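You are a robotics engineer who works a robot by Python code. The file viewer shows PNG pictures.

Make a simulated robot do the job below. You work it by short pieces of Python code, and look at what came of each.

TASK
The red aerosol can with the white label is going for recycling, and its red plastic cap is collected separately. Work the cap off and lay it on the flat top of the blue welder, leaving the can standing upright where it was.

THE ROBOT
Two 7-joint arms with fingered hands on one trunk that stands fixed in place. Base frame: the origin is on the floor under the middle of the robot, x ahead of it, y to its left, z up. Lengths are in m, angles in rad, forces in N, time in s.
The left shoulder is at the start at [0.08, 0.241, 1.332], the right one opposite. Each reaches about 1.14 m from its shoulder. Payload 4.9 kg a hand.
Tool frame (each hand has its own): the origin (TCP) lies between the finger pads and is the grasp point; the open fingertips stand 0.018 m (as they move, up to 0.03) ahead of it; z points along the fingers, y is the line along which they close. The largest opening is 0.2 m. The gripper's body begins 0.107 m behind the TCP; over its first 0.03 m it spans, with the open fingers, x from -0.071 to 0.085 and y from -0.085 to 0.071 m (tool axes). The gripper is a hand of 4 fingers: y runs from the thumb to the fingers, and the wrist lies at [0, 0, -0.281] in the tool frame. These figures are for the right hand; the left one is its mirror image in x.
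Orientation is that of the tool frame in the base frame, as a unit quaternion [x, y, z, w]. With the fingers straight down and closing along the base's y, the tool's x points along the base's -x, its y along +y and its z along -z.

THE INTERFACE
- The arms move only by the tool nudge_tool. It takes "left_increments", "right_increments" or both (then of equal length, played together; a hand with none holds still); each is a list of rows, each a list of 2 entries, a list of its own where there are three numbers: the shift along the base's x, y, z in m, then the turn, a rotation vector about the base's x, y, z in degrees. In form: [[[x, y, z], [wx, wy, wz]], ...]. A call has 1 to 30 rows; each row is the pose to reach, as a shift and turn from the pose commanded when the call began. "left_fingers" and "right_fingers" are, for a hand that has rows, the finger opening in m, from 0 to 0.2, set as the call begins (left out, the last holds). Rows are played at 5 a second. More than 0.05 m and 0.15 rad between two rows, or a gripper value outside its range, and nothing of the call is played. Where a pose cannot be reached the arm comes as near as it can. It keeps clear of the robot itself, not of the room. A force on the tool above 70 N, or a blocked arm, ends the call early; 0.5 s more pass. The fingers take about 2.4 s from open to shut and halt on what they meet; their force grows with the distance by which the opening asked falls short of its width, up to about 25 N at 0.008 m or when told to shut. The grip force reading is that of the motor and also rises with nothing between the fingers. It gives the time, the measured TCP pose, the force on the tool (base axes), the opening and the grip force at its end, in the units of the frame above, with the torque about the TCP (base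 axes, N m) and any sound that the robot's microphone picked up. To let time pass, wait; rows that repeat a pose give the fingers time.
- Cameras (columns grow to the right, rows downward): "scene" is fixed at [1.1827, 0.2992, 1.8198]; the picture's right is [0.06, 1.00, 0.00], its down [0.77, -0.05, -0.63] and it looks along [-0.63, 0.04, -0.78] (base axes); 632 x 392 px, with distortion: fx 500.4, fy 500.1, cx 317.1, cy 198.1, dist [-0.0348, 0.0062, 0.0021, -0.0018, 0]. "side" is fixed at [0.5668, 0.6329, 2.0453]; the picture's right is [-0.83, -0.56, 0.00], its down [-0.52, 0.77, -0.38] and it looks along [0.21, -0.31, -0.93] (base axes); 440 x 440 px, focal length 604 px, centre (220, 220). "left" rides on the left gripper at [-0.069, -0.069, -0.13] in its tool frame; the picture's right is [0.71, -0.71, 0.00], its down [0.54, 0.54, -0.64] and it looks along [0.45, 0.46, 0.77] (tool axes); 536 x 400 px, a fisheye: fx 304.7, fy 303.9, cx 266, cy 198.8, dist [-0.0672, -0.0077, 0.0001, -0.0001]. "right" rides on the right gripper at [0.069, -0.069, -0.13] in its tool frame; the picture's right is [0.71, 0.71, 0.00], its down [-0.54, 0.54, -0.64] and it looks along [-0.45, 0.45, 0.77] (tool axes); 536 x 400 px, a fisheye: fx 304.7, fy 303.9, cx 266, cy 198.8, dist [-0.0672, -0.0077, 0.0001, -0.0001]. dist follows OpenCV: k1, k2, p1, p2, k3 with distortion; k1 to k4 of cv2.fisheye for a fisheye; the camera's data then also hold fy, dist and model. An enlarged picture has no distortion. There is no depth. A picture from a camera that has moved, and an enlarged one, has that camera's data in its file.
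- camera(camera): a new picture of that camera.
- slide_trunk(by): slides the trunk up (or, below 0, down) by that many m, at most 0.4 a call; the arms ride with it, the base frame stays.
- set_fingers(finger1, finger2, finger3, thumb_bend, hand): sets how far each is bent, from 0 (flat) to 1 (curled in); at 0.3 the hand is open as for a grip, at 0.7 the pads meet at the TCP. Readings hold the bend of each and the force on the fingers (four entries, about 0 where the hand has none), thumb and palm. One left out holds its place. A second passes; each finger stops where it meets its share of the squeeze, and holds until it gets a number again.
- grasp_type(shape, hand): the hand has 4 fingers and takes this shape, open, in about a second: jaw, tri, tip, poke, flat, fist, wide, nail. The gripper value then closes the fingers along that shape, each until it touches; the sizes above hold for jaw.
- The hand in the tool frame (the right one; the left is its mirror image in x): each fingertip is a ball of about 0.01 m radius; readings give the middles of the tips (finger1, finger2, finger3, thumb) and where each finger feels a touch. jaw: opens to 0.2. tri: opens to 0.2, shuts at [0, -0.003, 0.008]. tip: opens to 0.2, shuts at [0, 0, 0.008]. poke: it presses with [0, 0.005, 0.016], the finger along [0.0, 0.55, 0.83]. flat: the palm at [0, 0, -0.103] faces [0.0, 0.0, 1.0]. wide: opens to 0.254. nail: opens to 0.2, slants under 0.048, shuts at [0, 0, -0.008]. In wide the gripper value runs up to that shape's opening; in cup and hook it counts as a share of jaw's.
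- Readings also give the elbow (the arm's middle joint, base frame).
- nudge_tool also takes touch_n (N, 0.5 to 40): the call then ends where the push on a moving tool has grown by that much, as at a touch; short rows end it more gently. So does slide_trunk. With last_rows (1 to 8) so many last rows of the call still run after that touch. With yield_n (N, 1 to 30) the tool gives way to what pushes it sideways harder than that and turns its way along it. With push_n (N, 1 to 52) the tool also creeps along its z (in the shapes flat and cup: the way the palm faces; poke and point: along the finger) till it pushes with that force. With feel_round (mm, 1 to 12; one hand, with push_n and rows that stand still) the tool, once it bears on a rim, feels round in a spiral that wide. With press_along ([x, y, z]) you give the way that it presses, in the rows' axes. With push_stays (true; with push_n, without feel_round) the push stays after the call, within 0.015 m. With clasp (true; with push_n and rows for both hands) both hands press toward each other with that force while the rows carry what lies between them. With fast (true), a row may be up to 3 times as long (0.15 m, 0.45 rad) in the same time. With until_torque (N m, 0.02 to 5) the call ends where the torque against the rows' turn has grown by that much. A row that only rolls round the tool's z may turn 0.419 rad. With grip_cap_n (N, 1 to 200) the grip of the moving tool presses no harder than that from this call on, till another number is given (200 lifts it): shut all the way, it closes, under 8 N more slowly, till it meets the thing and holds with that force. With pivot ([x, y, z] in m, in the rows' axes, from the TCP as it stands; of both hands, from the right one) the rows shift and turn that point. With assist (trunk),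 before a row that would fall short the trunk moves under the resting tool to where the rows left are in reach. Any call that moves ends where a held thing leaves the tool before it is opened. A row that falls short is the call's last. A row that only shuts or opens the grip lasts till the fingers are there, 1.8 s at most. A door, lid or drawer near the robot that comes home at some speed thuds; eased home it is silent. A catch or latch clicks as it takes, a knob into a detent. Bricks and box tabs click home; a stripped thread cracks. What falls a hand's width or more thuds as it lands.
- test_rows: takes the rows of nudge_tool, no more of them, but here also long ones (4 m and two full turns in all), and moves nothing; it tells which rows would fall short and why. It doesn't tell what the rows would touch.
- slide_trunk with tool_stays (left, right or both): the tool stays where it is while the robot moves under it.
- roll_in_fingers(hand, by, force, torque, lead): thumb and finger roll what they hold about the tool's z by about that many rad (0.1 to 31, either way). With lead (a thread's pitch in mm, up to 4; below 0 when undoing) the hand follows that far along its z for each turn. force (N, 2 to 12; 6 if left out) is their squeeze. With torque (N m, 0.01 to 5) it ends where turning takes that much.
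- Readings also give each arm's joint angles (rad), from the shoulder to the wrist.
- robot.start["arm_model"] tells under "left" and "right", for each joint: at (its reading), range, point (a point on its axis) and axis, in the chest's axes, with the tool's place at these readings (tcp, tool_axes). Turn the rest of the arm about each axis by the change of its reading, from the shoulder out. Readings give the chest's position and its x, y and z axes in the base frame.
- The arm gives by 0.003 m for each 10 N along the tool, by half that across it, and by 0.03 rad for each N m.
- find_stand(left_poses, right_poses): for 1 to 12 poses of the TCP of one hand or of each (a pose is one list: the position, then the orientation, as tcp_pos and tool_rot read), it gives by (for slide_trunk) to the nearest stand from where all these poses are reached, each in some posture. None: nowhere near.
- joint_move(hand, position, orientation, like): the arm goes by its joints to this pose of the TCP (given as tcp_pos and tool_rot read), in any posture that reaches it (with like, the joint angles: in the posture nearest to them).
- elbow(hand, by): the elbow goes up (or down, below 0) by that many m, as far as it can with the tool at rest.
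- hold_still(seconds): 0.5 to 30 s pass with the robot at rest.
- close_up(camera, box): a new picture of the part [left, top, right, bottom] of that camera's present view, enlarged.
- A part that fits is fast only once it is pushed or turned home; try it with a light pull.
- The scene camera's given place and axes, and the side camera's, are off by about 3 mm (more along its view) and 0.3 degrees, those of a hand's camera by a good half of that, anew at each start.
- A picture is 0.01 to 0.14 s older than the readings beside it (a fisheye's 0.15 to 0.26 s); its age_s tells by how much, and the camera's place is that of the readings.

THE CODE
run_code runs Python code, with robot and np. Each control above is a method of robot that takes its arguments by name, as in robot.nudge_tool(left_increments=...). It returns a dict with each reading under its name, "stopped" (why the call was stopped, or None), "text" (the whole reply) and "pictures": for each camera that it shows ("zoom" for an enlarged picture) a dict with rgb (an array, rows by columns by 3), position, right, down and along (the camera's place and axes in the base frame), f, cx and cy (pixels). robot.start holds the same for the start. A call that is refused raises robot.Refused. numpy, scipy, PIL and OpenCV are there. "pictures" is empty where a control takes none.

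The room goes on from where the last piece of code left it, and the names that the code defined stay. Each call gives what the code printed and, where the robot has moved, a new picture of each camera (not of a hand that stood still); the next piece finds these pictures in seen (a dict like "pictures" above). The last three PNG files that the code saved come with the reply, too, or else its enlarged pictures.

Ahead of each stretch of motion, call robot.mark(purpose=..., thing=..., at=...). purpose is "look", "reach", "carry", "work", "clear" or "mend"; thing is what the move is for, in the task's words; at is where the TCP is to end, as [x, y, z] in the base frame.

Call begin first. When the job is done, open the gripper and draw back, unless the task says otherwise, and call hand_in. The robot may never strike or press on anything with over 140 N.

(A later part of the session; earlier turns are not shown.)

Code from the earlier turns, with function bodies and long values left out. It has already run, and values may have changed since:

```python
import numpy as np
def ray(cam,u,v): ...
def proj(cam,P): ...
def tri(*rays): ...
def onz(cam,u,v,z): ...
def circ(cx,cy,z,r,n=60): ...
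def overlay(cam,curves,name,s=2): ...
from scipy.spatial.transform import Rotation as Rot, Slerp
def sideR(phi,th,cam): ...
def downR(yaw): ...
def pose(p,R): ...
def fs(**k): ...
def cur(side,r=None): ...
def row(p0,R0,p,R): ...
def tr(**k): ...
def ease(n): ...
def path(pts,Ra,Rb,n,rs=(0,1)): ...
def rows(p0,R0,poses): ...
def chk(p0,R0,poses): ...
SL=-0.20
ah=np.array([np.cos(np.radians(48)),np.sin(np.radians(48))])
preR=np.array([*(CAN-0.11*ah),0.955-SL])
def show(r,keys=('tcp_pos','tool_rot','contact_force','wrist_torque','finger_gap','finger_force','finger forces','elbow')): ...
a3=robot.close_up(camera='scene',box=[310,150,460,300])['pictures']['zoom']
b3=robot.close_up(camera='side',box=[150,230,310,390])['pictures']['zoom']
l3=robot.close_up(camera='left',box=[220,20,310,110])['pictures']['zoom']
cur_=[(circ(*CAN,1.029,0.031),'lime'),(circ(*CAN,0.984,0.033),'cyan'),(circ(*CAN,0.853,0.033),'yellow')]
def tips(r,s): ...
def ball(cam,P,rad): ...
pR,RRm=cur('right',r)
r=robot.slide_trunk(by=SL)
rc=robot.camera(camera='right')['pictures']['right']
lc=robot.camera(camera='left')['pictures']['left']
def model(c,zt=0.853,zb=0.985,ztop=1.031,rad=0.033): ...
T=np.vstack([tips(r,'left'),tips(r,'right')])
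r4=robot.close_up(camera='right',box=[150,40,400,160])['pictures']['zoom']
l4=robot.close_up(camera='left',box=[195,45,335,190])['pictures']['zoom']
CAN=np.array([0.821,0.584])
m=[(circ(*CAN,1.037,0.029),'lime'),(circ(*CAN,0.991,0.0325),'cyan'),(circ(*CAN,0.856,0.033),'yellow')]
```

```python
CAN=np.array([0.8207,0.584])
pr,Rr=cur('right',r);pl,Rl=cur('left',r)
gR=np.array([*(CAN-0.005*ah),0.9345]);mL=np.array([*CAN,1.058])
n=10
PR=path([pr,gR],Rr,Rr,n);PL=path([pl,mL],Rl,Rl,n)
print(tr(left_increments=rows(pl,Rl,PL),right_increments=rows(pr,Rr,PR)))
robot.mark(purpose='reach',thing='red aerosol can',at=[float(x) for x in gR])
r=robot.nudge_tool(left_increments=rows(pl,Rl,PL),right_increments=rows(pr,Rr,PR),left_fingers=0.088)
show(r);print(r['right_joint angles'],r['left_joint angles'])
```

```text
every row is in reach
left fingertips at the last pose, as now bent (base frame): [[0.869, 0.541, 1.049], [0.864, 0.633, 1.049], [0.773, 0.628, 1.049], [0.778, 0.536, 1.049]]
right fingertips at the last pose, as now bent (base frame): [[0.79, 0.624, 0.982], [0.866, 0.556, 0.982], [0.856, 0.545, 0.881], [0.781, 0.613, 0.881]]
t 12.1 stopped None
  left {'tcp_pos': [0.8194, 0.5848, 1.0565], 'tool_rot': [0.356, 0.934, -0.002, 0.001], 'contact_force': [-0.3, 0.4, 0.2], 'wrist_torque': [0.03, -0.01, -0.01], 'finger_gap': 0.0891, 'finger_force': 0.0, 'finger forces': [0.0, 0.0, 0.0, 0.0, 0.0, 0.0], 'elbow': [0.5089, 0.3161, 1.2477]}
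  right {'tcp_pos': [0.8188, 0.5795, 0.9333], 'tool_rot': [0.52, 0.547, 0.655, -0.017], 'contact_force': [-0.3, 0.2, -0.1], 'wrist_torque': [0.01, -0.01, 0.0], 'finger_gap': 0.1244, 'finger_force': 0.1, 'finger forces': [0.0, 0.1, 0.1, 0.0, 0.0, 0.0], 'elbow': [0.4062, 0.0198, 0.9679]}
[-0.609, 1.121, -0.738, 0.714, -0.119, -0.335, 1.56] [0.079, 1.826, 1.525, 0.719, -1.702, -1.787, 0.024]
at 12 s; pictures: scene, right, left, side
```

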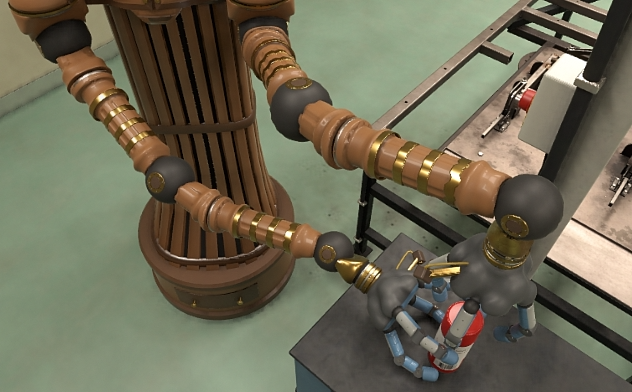

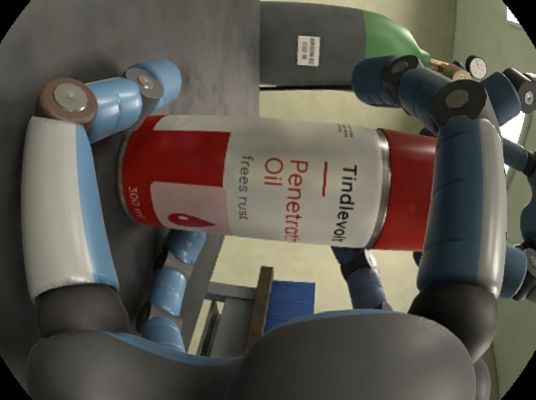

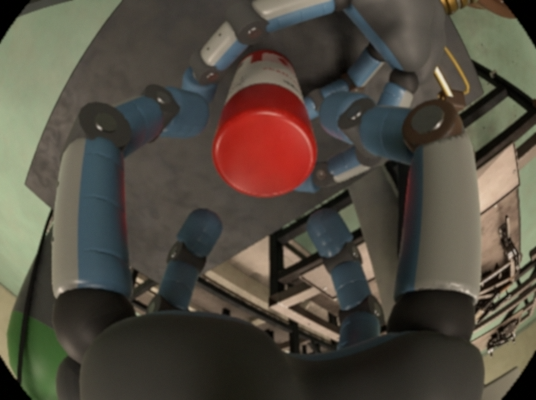

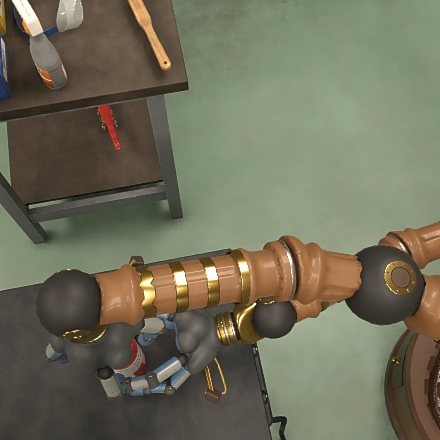

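```python
lv=np.array([-ah[1],ah[0],0])
robot.mark(purpose='reach',thing='red aerosol can',at=[float(x) for x in gR])
d=(0.0012*lv).tolist()
r=robot.nudge_tool(right_increments=[[d,[0,0,0]]]*5,right_fingers=0.0)
print(r['text'])
```

```text
time: 14.2
left_tcp_pos: [0.8191, 0.5839, 1.0577]
left_tool_rot: [0.356, 0.934, -0.002, 0.002]
left_contact_force: [0.3, 0.4, -0.2]
left_mean force: [-0.06, 0.03, -0.08]
left_wrist_torque: [0.0, 0.03, 0.02]
left_finger_gap: 0.0892
left_finger_force: 0.0
left_shape: jaw
left_bend: [0.53, 0.53, 0.53, 0.52]
left_finger forces: [0.0, 0.0, 0.1, 0.0, 0.0, 0.0]
left_fingertips: [[-0.0539, -0.0005, 0.0073], [-0.0001, 0.0537, 0.0083], [0.053, -0.0006, 0.0077], [0.0006, -0.0543, 0.0083]]
left_joint angles: [0.08, 1.826, 1.525, 0.717, -1.7, -1.787, 0.026]
left_elbow: [0.5115, 0.3184, 1.2477]
right_tcp_pos: [0.8148, 0.5808, 0.9352]
right_tool_rot: [0.522, 0.547, 0.654, -0.017]
right_contact_force: [-2.6, -0.7, 4.6]
right_mean force: [-0.09, -0.13, 0.68]
right_wrist_torque: [-0.07, 0.2, -0.03]
right_finger_gap: 0.0824
right_finger_force: 24.9
right_shape: jaw
right_bend: [0.62, 0.61, 0.55, 0.53]
right_finger forces: [10.1, 9.7, 21.3, 0.0, 21.5, 0.0]
right_fingertips: [[0.0326, -0.0034, 0.002], [-0.0019, 0.0359, 0.0019], [-0.049, 0.0132, 0.0049], [0.0, -0.0478, 0.0057]]
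right_touch: [[0.0277, -0.003, -0.0033], [-0.0003, 0.0305, -0.0024], [-0.0452, 0.0076, 0.0036], [-0.0051, -0.0422, 0.0046]]
right_joint angles: [-0.609, 1.122, -0.744, 0.721, -0.105, -0.347, 1.555]
right_elbow: [0.4062, 0.0198, 0.9679]
right joints allow a turn about the tool's z of: [4.887, -6.283]
trunk travel left (down, up): [-0.15, 0.69]
chest position: [0.0061, 0.0034, 1.1326]
chest axes: [[1.0, 0.0001, -0.0048], [-0.0001, 1.0, -0.0026], [0.0048, 0.0026, 1.0]]
at 14 s; pictures: scene, right, side
```

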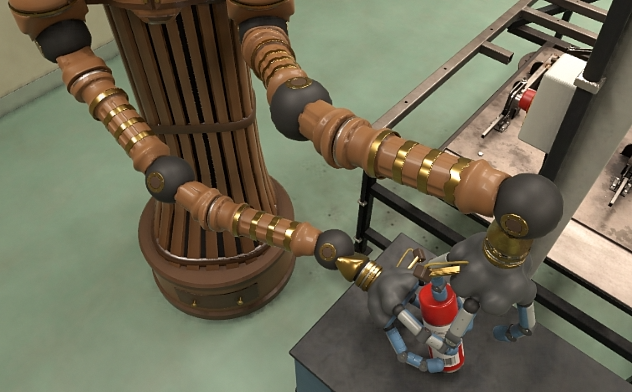

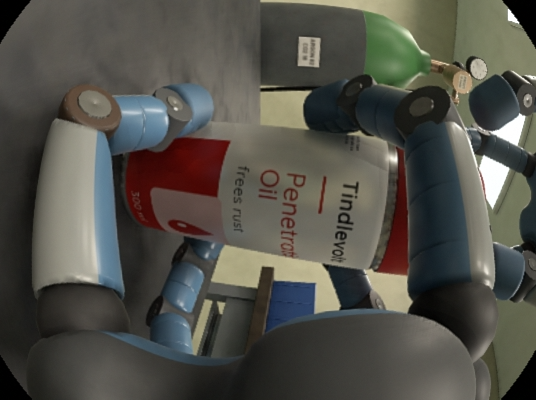

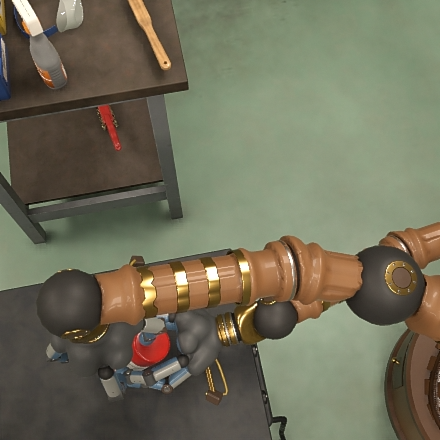

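```python
lc=robot.camera(camera='left')['pictures']['left'];rc=robot.camera(camera='right')['pictures']['right']
a5=robot.close_up(camera='scene',box=[380,260,520,392])['pictures']['zoom']
b5=robot.close_up(camera='side',box=[100,300,210,410])['pictures']['zoom']
m=[(circ(*CAN,1.037,0.029),'lime'),(circ(*CAN,0.991,0.0325),'cyan'),(circ(*CAN,0.856,0.033),'yellow')]
overlay(lc,m,'ov_l.png');overlay(rc,m,'ov_r.png');overlay(a5,m,'ov_a.png')
```

```text
at 14 s; pictures: ov_l.png, ov_r.png, ov_a.png
```

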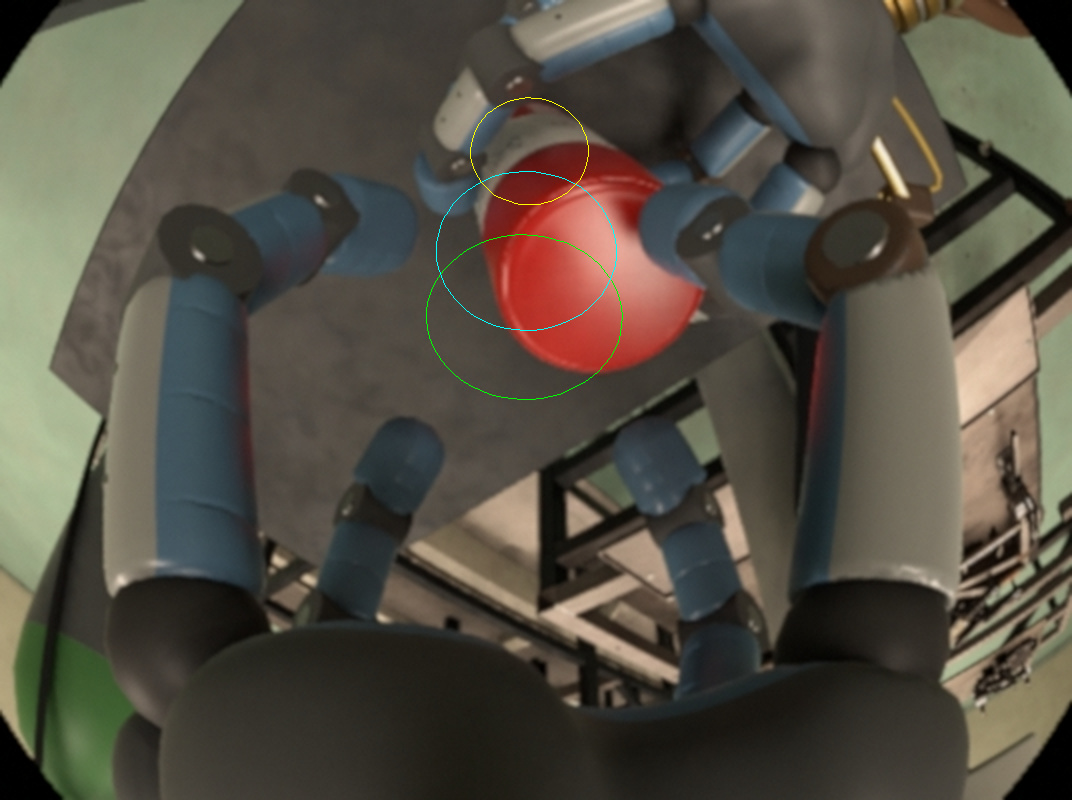

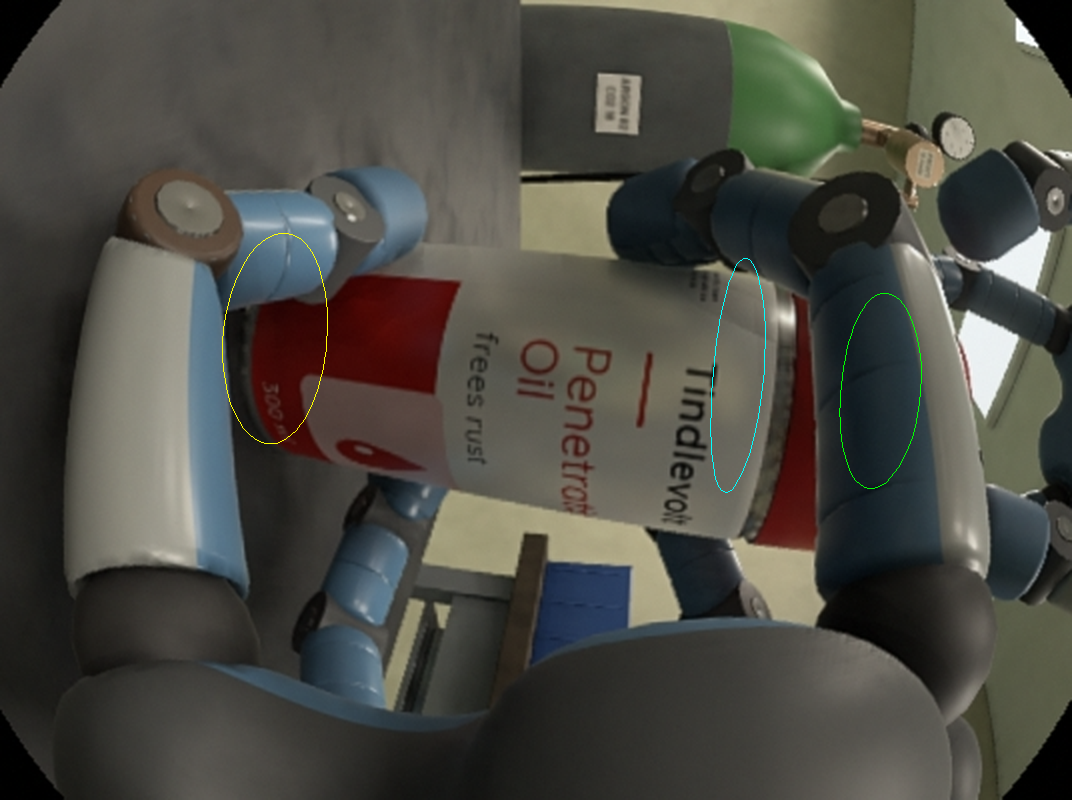

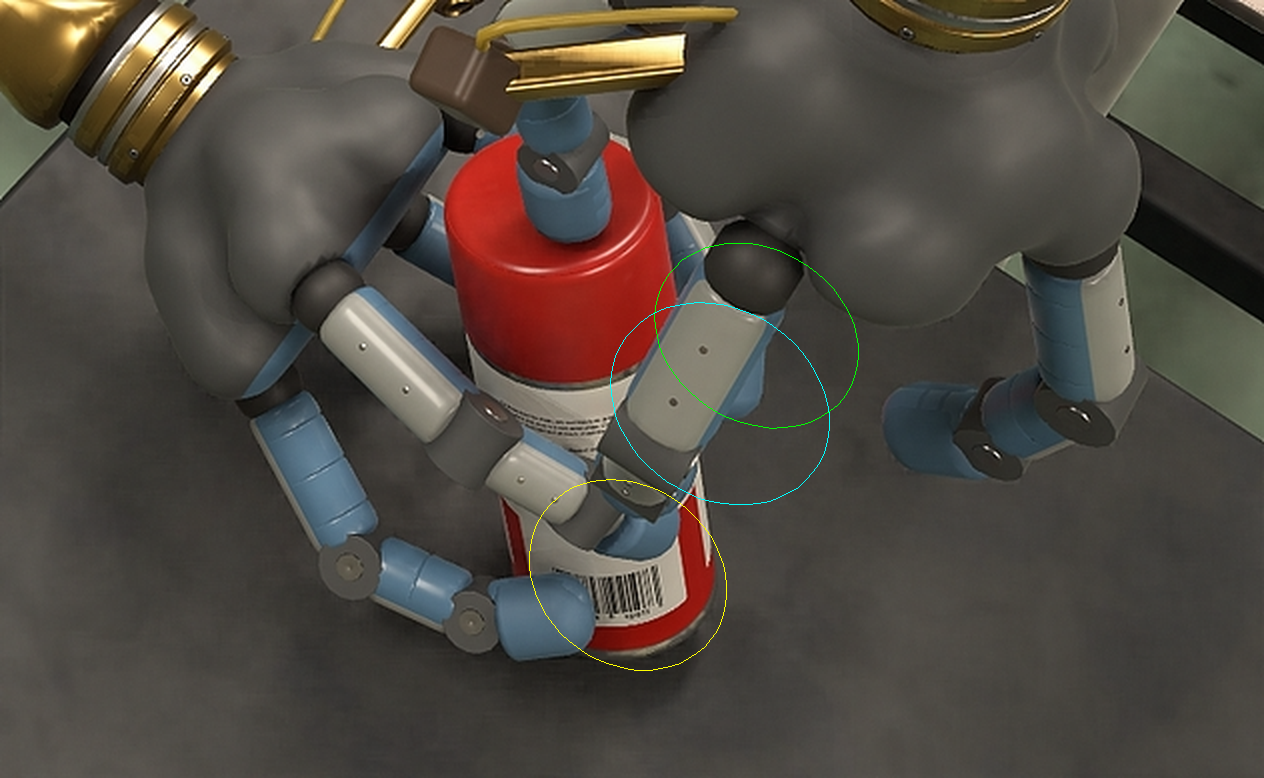

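```python
h=robot.hold_still(seconds=0.6);show(h,('tcp_pos','tool_rot','mean force','wrist_torque','finger_gap','finger_force','finger forces','fingertips','touch'))
from scipy.optimize import least_squares
def canframe(x):
    ax=np.array([x[3],x[4],1.]);ax/=np.linalg.norm(ax);return np.array(x[:3]),ax
def ring(b,ax,hh,rad,n=90):
    e1=np.cross(ax,[0,1,0]);e1/=np.linalg.norm(e1);e2=np.cross(ax,e1);t=np.linspace(0,2*np.pi,n)[:,None]
    return b+hh*ax+rad*(np.cos(t)*e1+np.sin(t)*e2)
def ray_line(cam,u,v,b,ax):
    o,d=ray(cam,u,v);n=np.cross(d,ax);return abs((b-o)@n)/np.linalg.norm(n)
def ray_ring(cam,u,v,b,ax,hh,rad):
    o,d=ray(cam,u,v);Q=ring(b,ax,hh,rad,720);return np.min(np.linalg.norm(np.cross(Q-o,d),axis=1))
h2=lambda u,v:((u)/2-0.5,(v)/2-0.5)
sil=[(rc,430,245),(rc,520,249),(rc,600,256),(rc,330,462),(rc,450,490),(rc,560,513),(rc,650,527),(rc,730,537),(lc,478,230),(lc,490,280)]
rg=[(lc,600,373,0.177,0.031),(lc,520,340,0.177,0.031),(lc,680,335,0.177,0.031),(lc,560,146,0.134,0.0328),(lc,510,172,0.134,0.0328),(lc,630,155,0.134,0.0328),(rc,795,330,0.134,0.0328),(rc,787,450,0.134,0.0328),(rc,228,370,0,0.033),(rc,250,432,0,0.033)]
def res(x):
    b,ax=canframe(x)
    return [ray_line(c,*h2(u,v),b,ax)-0.033 for c,u,v in sil]+[ray_ring(c,*h2(u,v),b,ax,hh,rad) for c,u,v,hh,rad in rg]
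f=least_squares(res,[0.82,0.584,0.864,-0.18,-0.16],diff_step=1e-3,x_scale=[.01,.01,.01,.1,.1])
b,ax=canframe(f.x);print(b,ax,np.degrees(np.arccos(ax[2])),np.degrees(np.arctan2(ax[1],ax[0])),np.round(f.fun,4))
print('lowest',ring(b,ax,0,0.033)[:,2].min(),'top',b+0.18*ax)
m=[(ring(b,ax,0.18,0.029),'lime'),(ring(b,ax,0.134,0.0328),'cyan'),(ring(b,ax,0,0.033),'yellow')]
overlay(lc,m,'ov_l.png');overlay(rc,m,'ov_r.png');overlay(a5,m,'ov_a.png')
```

```text
t 14.8 stopped None
  left {'tcp_pos': [0.8188, 0.585, 1.0567], 'tool_rot': [0.356, 0.934, -0.003, 0.002], 'mean force': [0.19, -0.53, 1.55], 'wrist_torque': [-0.05, 0.04, 0.03], 'finger_gap': 0.0897, 'finger_force': 0.2, 'finger forces': [0.0, 0.0, 0.0, 0.1, 1.0, 0.0], 'fingertips': [[-0.0539, -0.0005, 0.0073], [-0.0001, 0.0537, 0.0083], [0.053, -0.0006, 0.0077], [0.0006, -0.0543, 0.0083]], 'touch': [None, None, None, [-0.0049, -0.0559, 0.018]]}
  right {'tcp_pos': [0.8156, 0.5797, 0.9362], 'tool_rot': [0.522, 0.548, 0.654, -0.017], 'mean force': [-1.57, -0.38, 5.09], 'wrist_torque': [-0.11, 0.14, -0.02], 'finger_gap': 0.0816, 'finger_force': 24.6, 'finger forces': [8.3, 5.9, 29.4, 0.0, 26.8, 0.1], 'fingertips': [[0.0335, -0.0014, 0.0039], [-0.0019, 0.0361, 0.0023], [-0.0489, 0.0115, 0.0047], [-0.0005, -0.0478, 0.0047]], 'touch': [[0.0273, 0.0005, -0.0026], [-0.001, 0.0297, -0.0011], [-0.046, 0.0074, 0.0039], [-0.0032, -0.0434, 0.0038]]}
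[0.82073033 0.58228567 0.86342337] [-0.13006258 -0.07885678  0.98836498] 8.748693234593349 -148.77162074055516 [-0.0009 -0.0004 -0.0002 -0.0005 -0.0005 -0.0003 -0.0008 -0.0015  0.0009
 -0.0004  0.001   0.0009  0.001   0.0004  0.0001  0.0004  0.0004  0.0014
  0.0005  0.0001]
lowest 0.8584056037771984 top [0.79731907 0.56809145 1.04132907]
at 15 s; pictures: scene, side, ov_l.png, ov_r.png, ov_a.png
```

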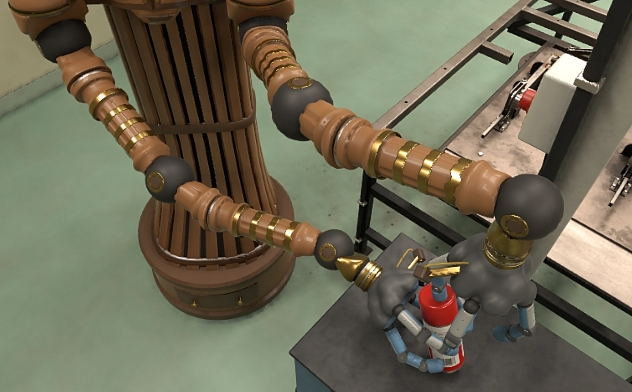

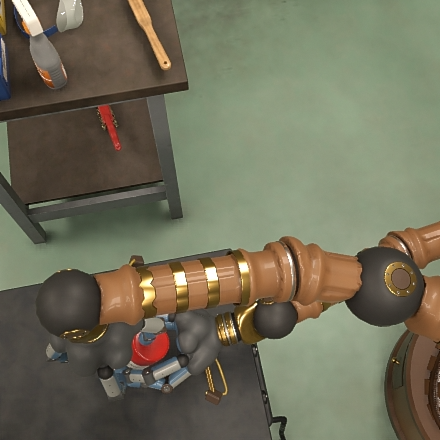

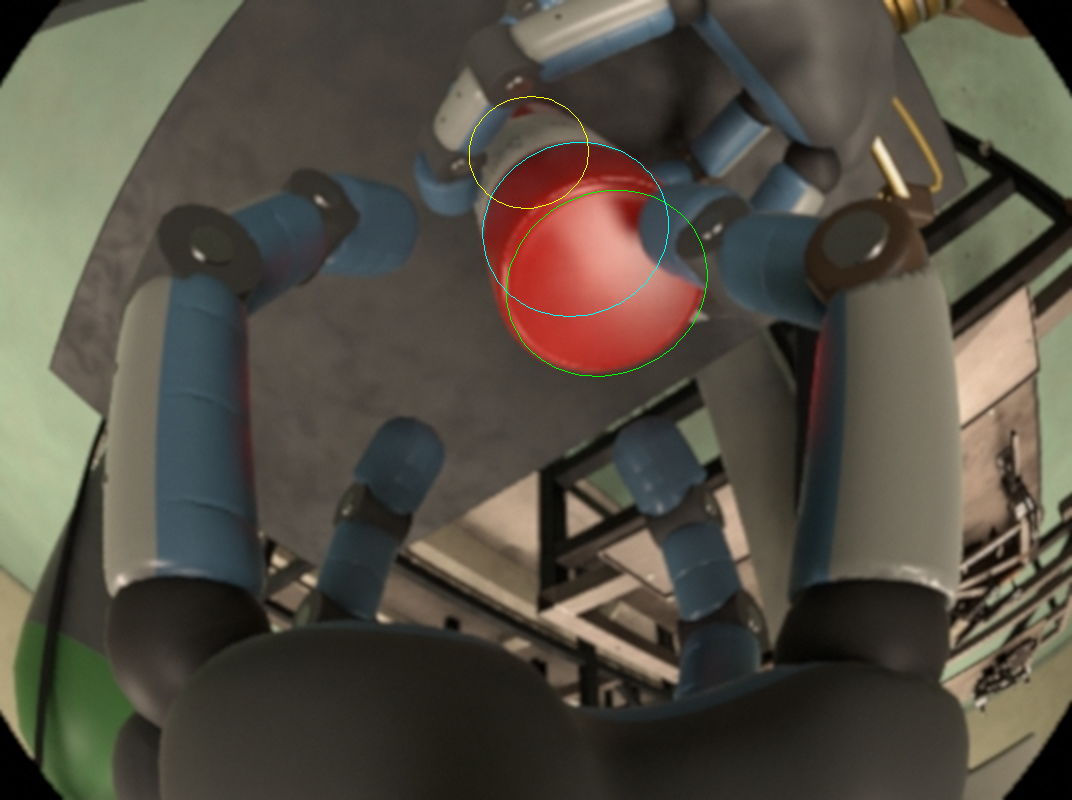

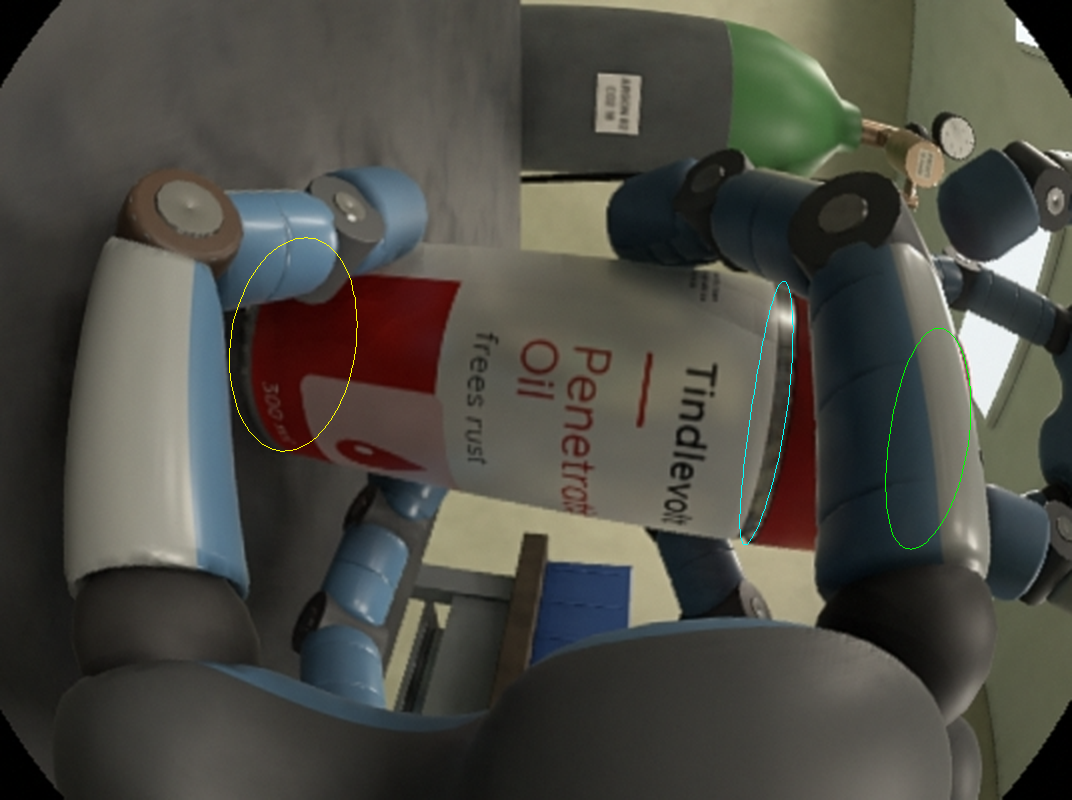

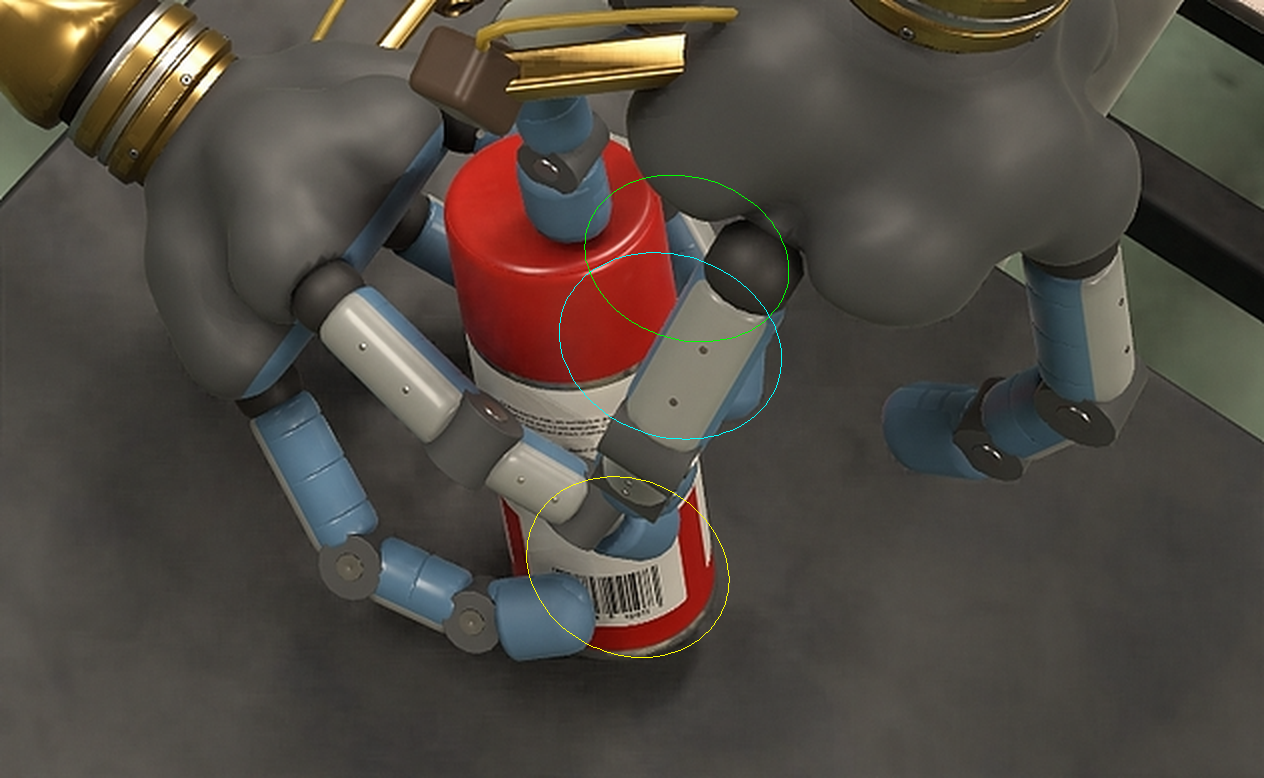

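```python
lc=robot.camera(camera='left')['pictures']['left'];rc=robot.camera(camera='right')['pictures']['right']
a5=robot.close_up(camera='scene',box=[380,260,520,392])['pictures']['zoom']
overlay(lc,m,'ov_l.png');overlay(rc,m,'ov_r.png');overlay(a5,m,'ov_a.png')
```

```text
at 15 s; pictures: ov_l.png, ov_r.png, ov_a.png
```

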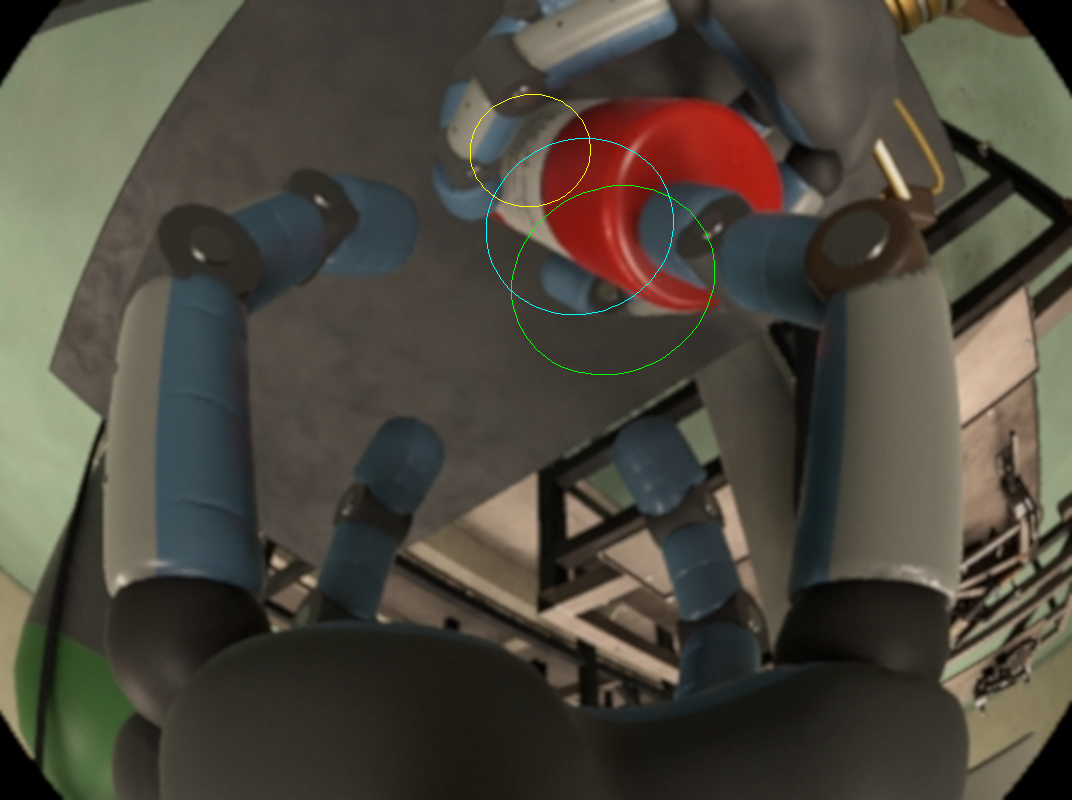

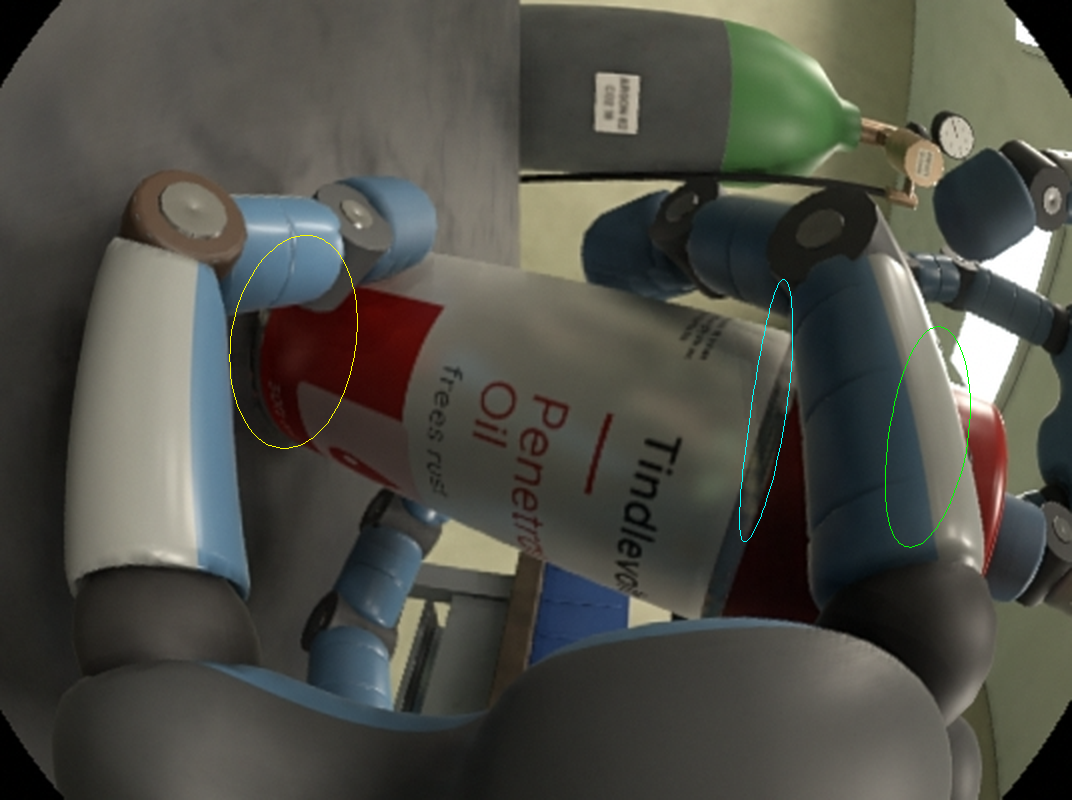

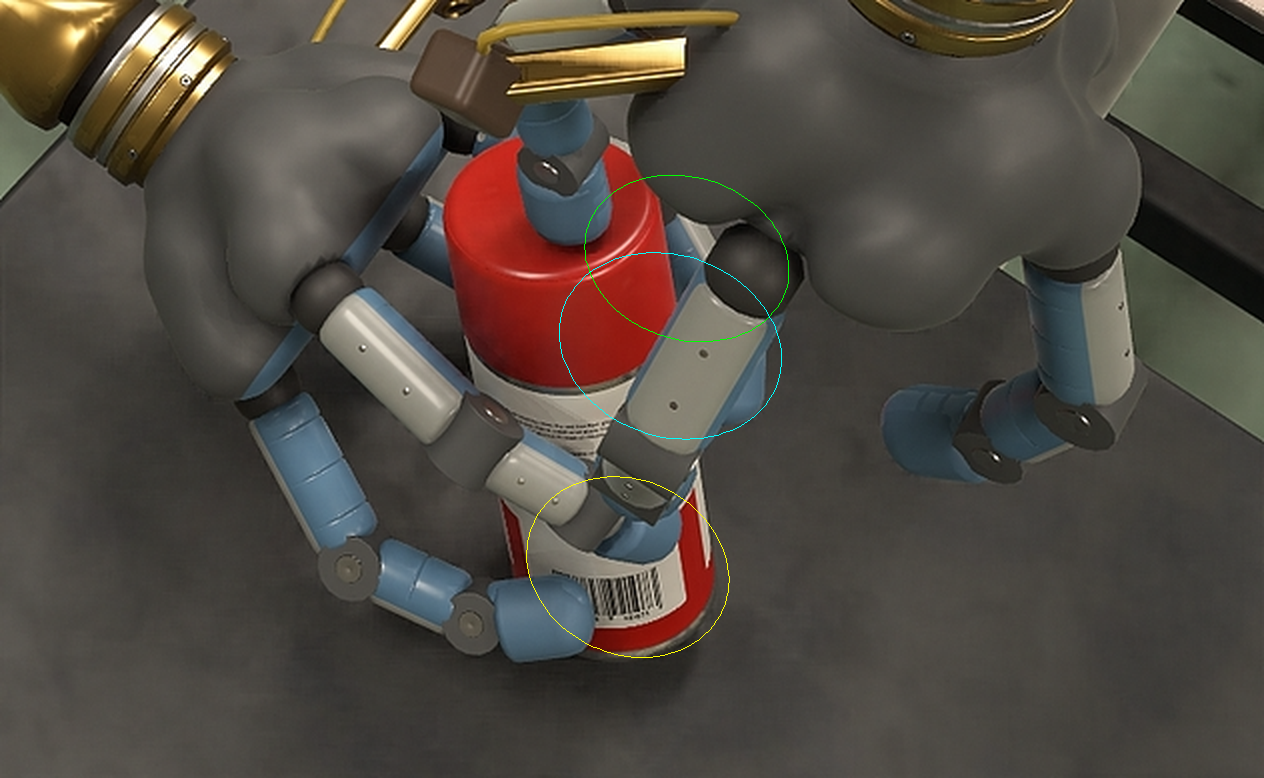

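```python
sil=[(rc,440,254),(rc,520,271),(rc,580,284),(rc,720,318),(rc,770,330),(rc,330,462),(rc,450,520),(rc,540,558),(rc,620,590),(rc,680,612),(lc,650,97),(lc,600,99),(lc,530,239),(lc,580,266),(lc,620,292)]
rg=[(lc,750,123,0.177,0.031),(lc,782,190,0.177,0.031),(lc,690,311,0.177,0.031),(lc,542,190,0.134,0.0328),(lc,560,132,0.134,0.0328),(lc,556,242,0.134,0.0328),(rc,745,545,0.134,0.0328),(rc,725,610,0.134,0.0328),(rc,246,380,0,0.033),(rc,270,436,0,0.033)]
f=least_squares(res,[0.82,0.584,0.868,-0.25,-0.25],diff_step=1e-3,x_scale=[.01,.01,.01,.1,.1])
b,ax=canframe(f.x);print(b,ax,np.degrees(np.arccos(ax[2])),np.degrees(np.arctan2(ax[1],ax[0])),np.round(f.fun,4))
Q=ring(b,ax,0,0.033,360);edge=Q[Q[:,2].argmin()];print('edge',edge,'top',b+0.18*ax)
m=[(ring(b,ax,0.18,0.029),'lime'),(ring(b,ax,0.134,0.0328),'cyan'),(ring(b,ax,0,0.033),'yellow')]
overlay(lc,m,'ov_l.png');overlay(rc,m,'ov_r.png');overlay(a5,m,'ov_a.png')
k=np.cross(ax,[0,0,1]);k/=np.linalg.norm(k)
print('foot centre when upright',edge+Rot.from_rotvec(k*np.arccos(ax[2])).apply(b-edge))
pr,Rr=cur('right',h)
for deg in (8,10,12,14,16,18):
    D=Rot.from_rotvec(k*np.radians(deg));p=edge+D.apply(pr-edge)
    print(deg,p.round(4),tr(right_increments=[row(pr,Rr,p,D*Rr)]))
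```

```text
[0.8281709  0.58307715 0.868986  ] [-0.29903195 -0.21292538  0.93018422] 21.536451033890106 -144.5472735564643 [ 0.0006 -0.0003 -0.0008 -0.0016 -0.0015 -0.0007  0.0002  0.0004  0.0008
  0.001  -0.0016 -0.0026  0.0018 -0.0001 -0.0003  0.0007  0.0008  0.0007
  0.0009  0.001   0.0001  0.0003  0.0001  0.0002  0.0008]
edge [0.80302441 0.56547285 0.85687226] top [0.77434515 0.54475058 1.03641916]
foot centre when upright [0.83004761 0.58441346 0.85687226]
8 [0.8244 0.586  0.9329] every row is in reach
right fingertips at the last pose, as now bent (base frame): [[0.814, 0.609, 0.95], [0.853, 0.574, 0.951], [0.856, 0.556, 0.901], [0.797, 0.606, 0.896]]
10 [0.8266 0.5875 0.9318] every row is in reach
right fingertips at the last pose, as now bent (base frame): [[0.817, 0.61, 0.949], [0.855, 0.576, 0.949], [0.857, 0.557, 0.9], [0.798, 0.607, 0.896]]
12 [0.8287 0.589  0.9306] every row is in reach
right fingertips at the last pose, as now bent (base frame): [[0.819, 0.612, 0.948], [0.858, 0.578, 0.947], [0.858, 0.557, 0.899], [0.799, 0.608, 0.895]]
14 [0.8308 0.5905 0.9294] every row is in reach
right fingertips at the last pose, as now bent (base frame): [[0.822, 0.614, 0.946], [0.861, 0.58, 0.946], [0.86, 0.558, 0.897], [0.801, 0.608, 0.894]]
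16 [0.8328 0.592  0.928 ] right hand would fall short: row 1 (row 1: the arm is stretched; short by 0.003 m and 0.035 rad; the last pose is in reach with the trunk moved by -0.05 m; with assist the robot looks for a place from which the rows are in reach)
right fingertips at the last pose, as now bent (base frame): [[0.825, 0.616, 0.945], [0.863, 0.582, 0.944], [0.861, 0.559, 0.896], [0.802, 0.609, 0.893]]
18 [0.8348 0.5934 0.9266] right hand would fall short: row 1 (row 1: the arm is stretched; short by 0.006 m and 0.07 rad; no clear posture reaches the last pose from here; with assist the robot looks for a place from which the rows are in reach)
right fingertips at the last pose, as now bent (base frame): [[0.827, 0.618, 0.943], [0.866, 0.584, 0.942], [0.862, 0.56, 0.894], [0.803, 0.61, 0.893]]
at 15 s; pictures: scene, side, ov_l.png, ov_r.png, ov_a.png
```

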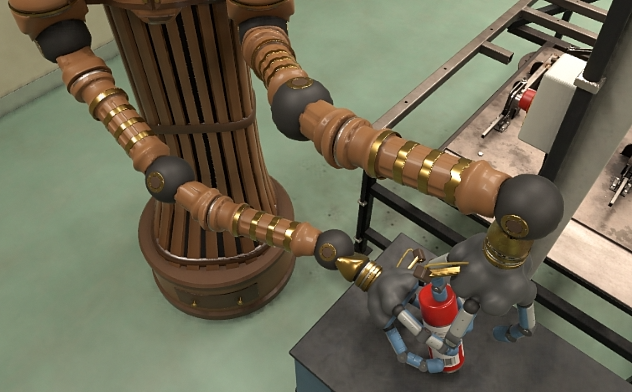

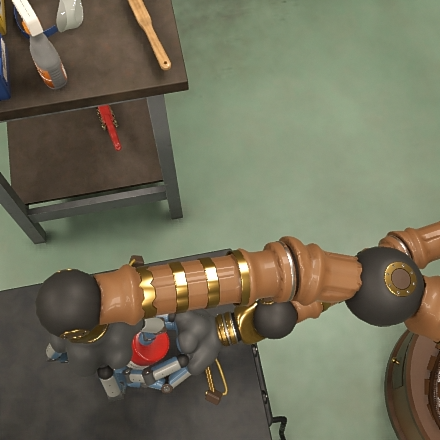

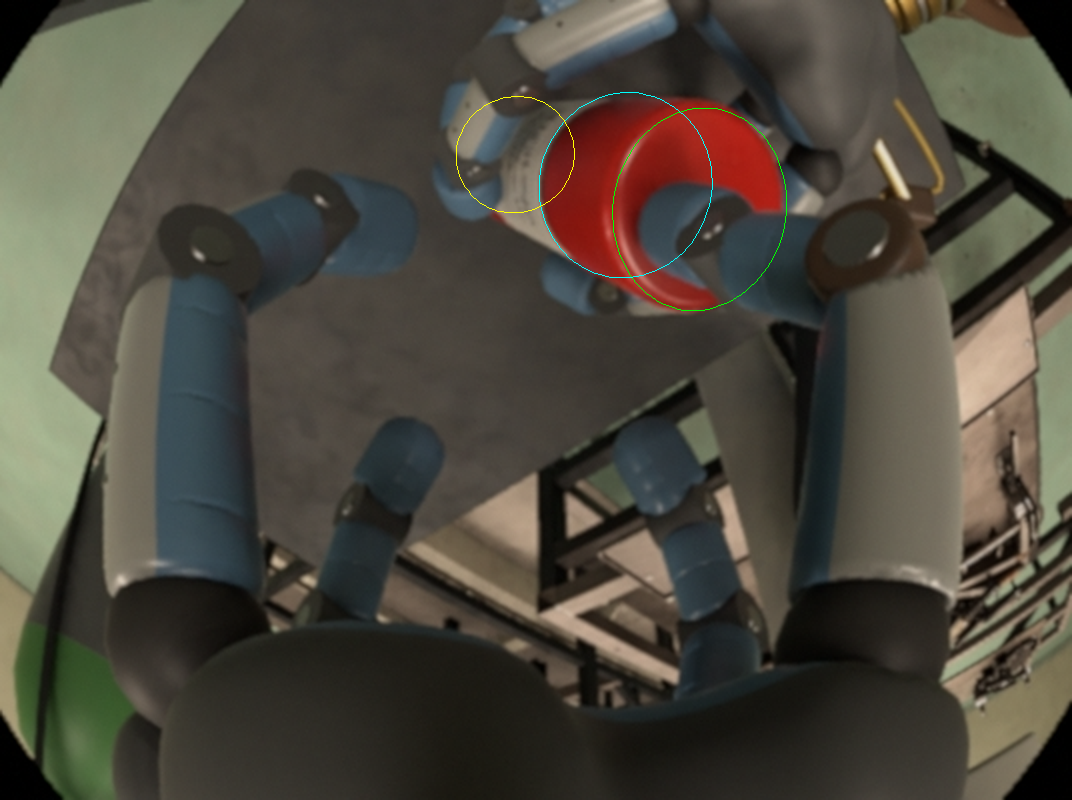

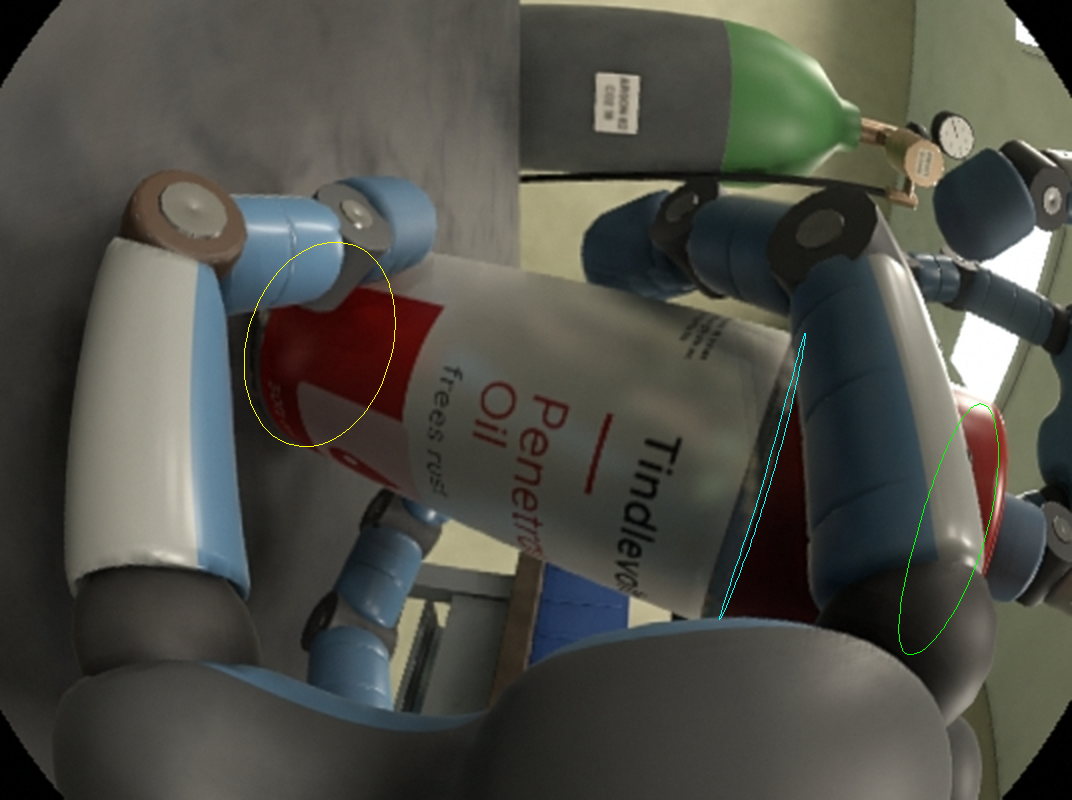

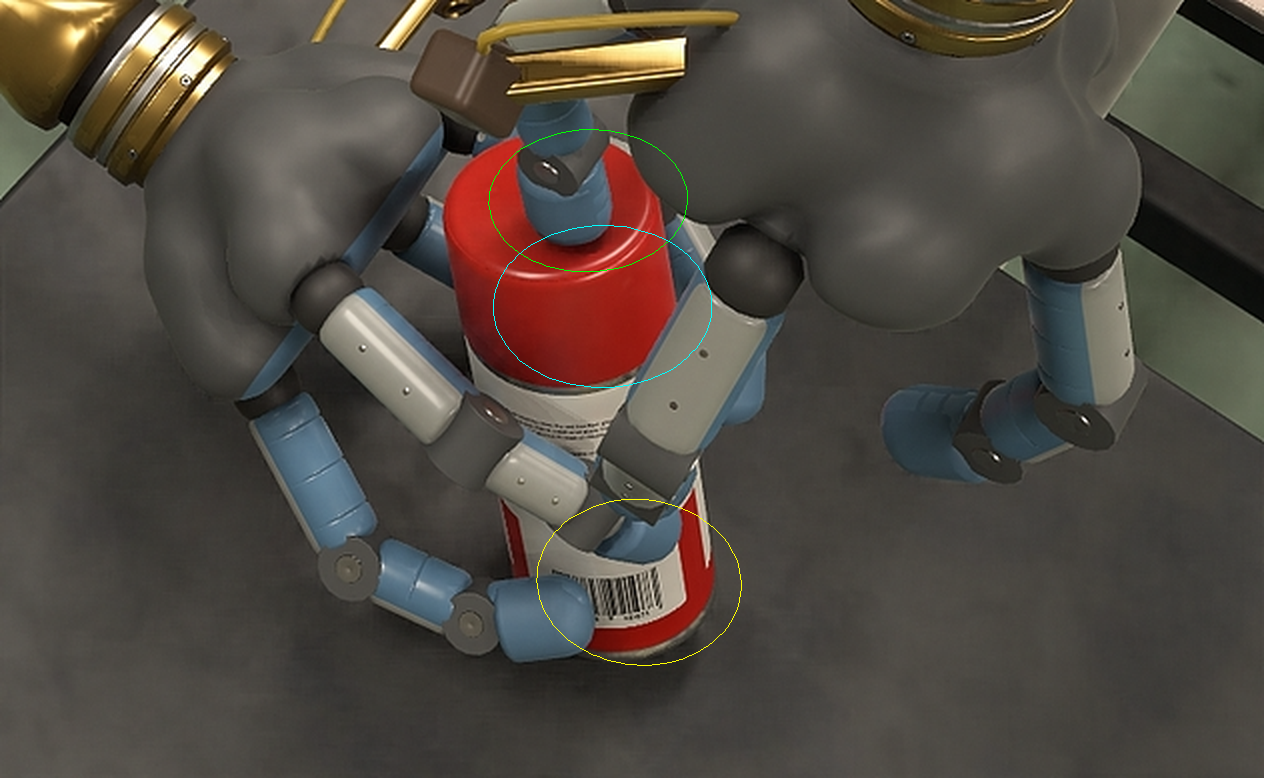

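```python
def right_pose(deg,foot):
    D=Rot.from_rotvec(k*np.radians(deg))
    up=edge+Rot.from_rotvec(k*np.arccos(ax[2])).apply(b-edge)
    sh=np.array([foot[0]-up[0],foot[1]-up[1],0.001])
    return edge+D.apply(pr-edge)+sh,D*Rr
for foot in ((0.8207,0.584),(0.818,0.581),(0.816,0.579)):
  for deg in (17,18,19,20,21):
    p,R=right_pose(deg,foot);print(foot,deg,p.round(4),tr(right_increments=[row(pr,Rr,p,R)]).split('\n')[0][:110])
```

```text
(0.8207, 0.584) 17 [0.8245 0.5923 0.9283] every row is in reach
(0.8207, 0.584) 18 [0.8255 0.593  0.9276] every row is in reach
(0.8207, 0.584) 19 [0.8265 0.5937 0.9269] right hand would fall short: row 1 (row 1: the arm is stretched; short by 0.003 m and 0.052 rad; no clear post
(0.8207, 0.584) 20 [0.8274 0.5944 0.9261] right hand would fall short: row 1 (row 1: the arm is stretched; short by 0.005 m and 0.052 rad; no clear post
(0.8207, 0.584) 21 [0.8284 0.5951 0.9253] right hand would fall short: row 1 (row 1: the arm is stretched; short by 0.006 m and 0.07 rad; no clear postu
(0.818, 0.581) 17 [0.8218 0.5893 0.9283] every row is in reach
(0.818, 0.581) 18 [0.8228 0.59   0.9276] every row is in reach
(0.818, 0.581) 19 [0.8238 0.5907 0.9269] every row is in reach
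(0.818, 0.581) 20 [0.8247 0.5914 0.9261] every row is in reach
(0.818, 0.581) 21 [0.8257 0.5921 0.9253] right hand would fall short: row 1 (row 1: the arm is stretched; short by 0.004 m and 0.07 rad; no clear postu
(0.816, 0.579) 17 [0.8198 0.5873 0.9283] every row is in reach
(0.816, 0.579) 18 [0.8208 0.588  0.9276] every row is in reach
(0.816, 0.579) 19 [0.8218 0.5887 0.9269] every row is in reach
(0.816, 0.579) 20 [0.8227 0.5894 0.9261] every row is in reach
(0.816, 0.579) 21 [0.8237 0.5901 0.9253] every row is in reach
at 15 s; pictures: scene, side
```

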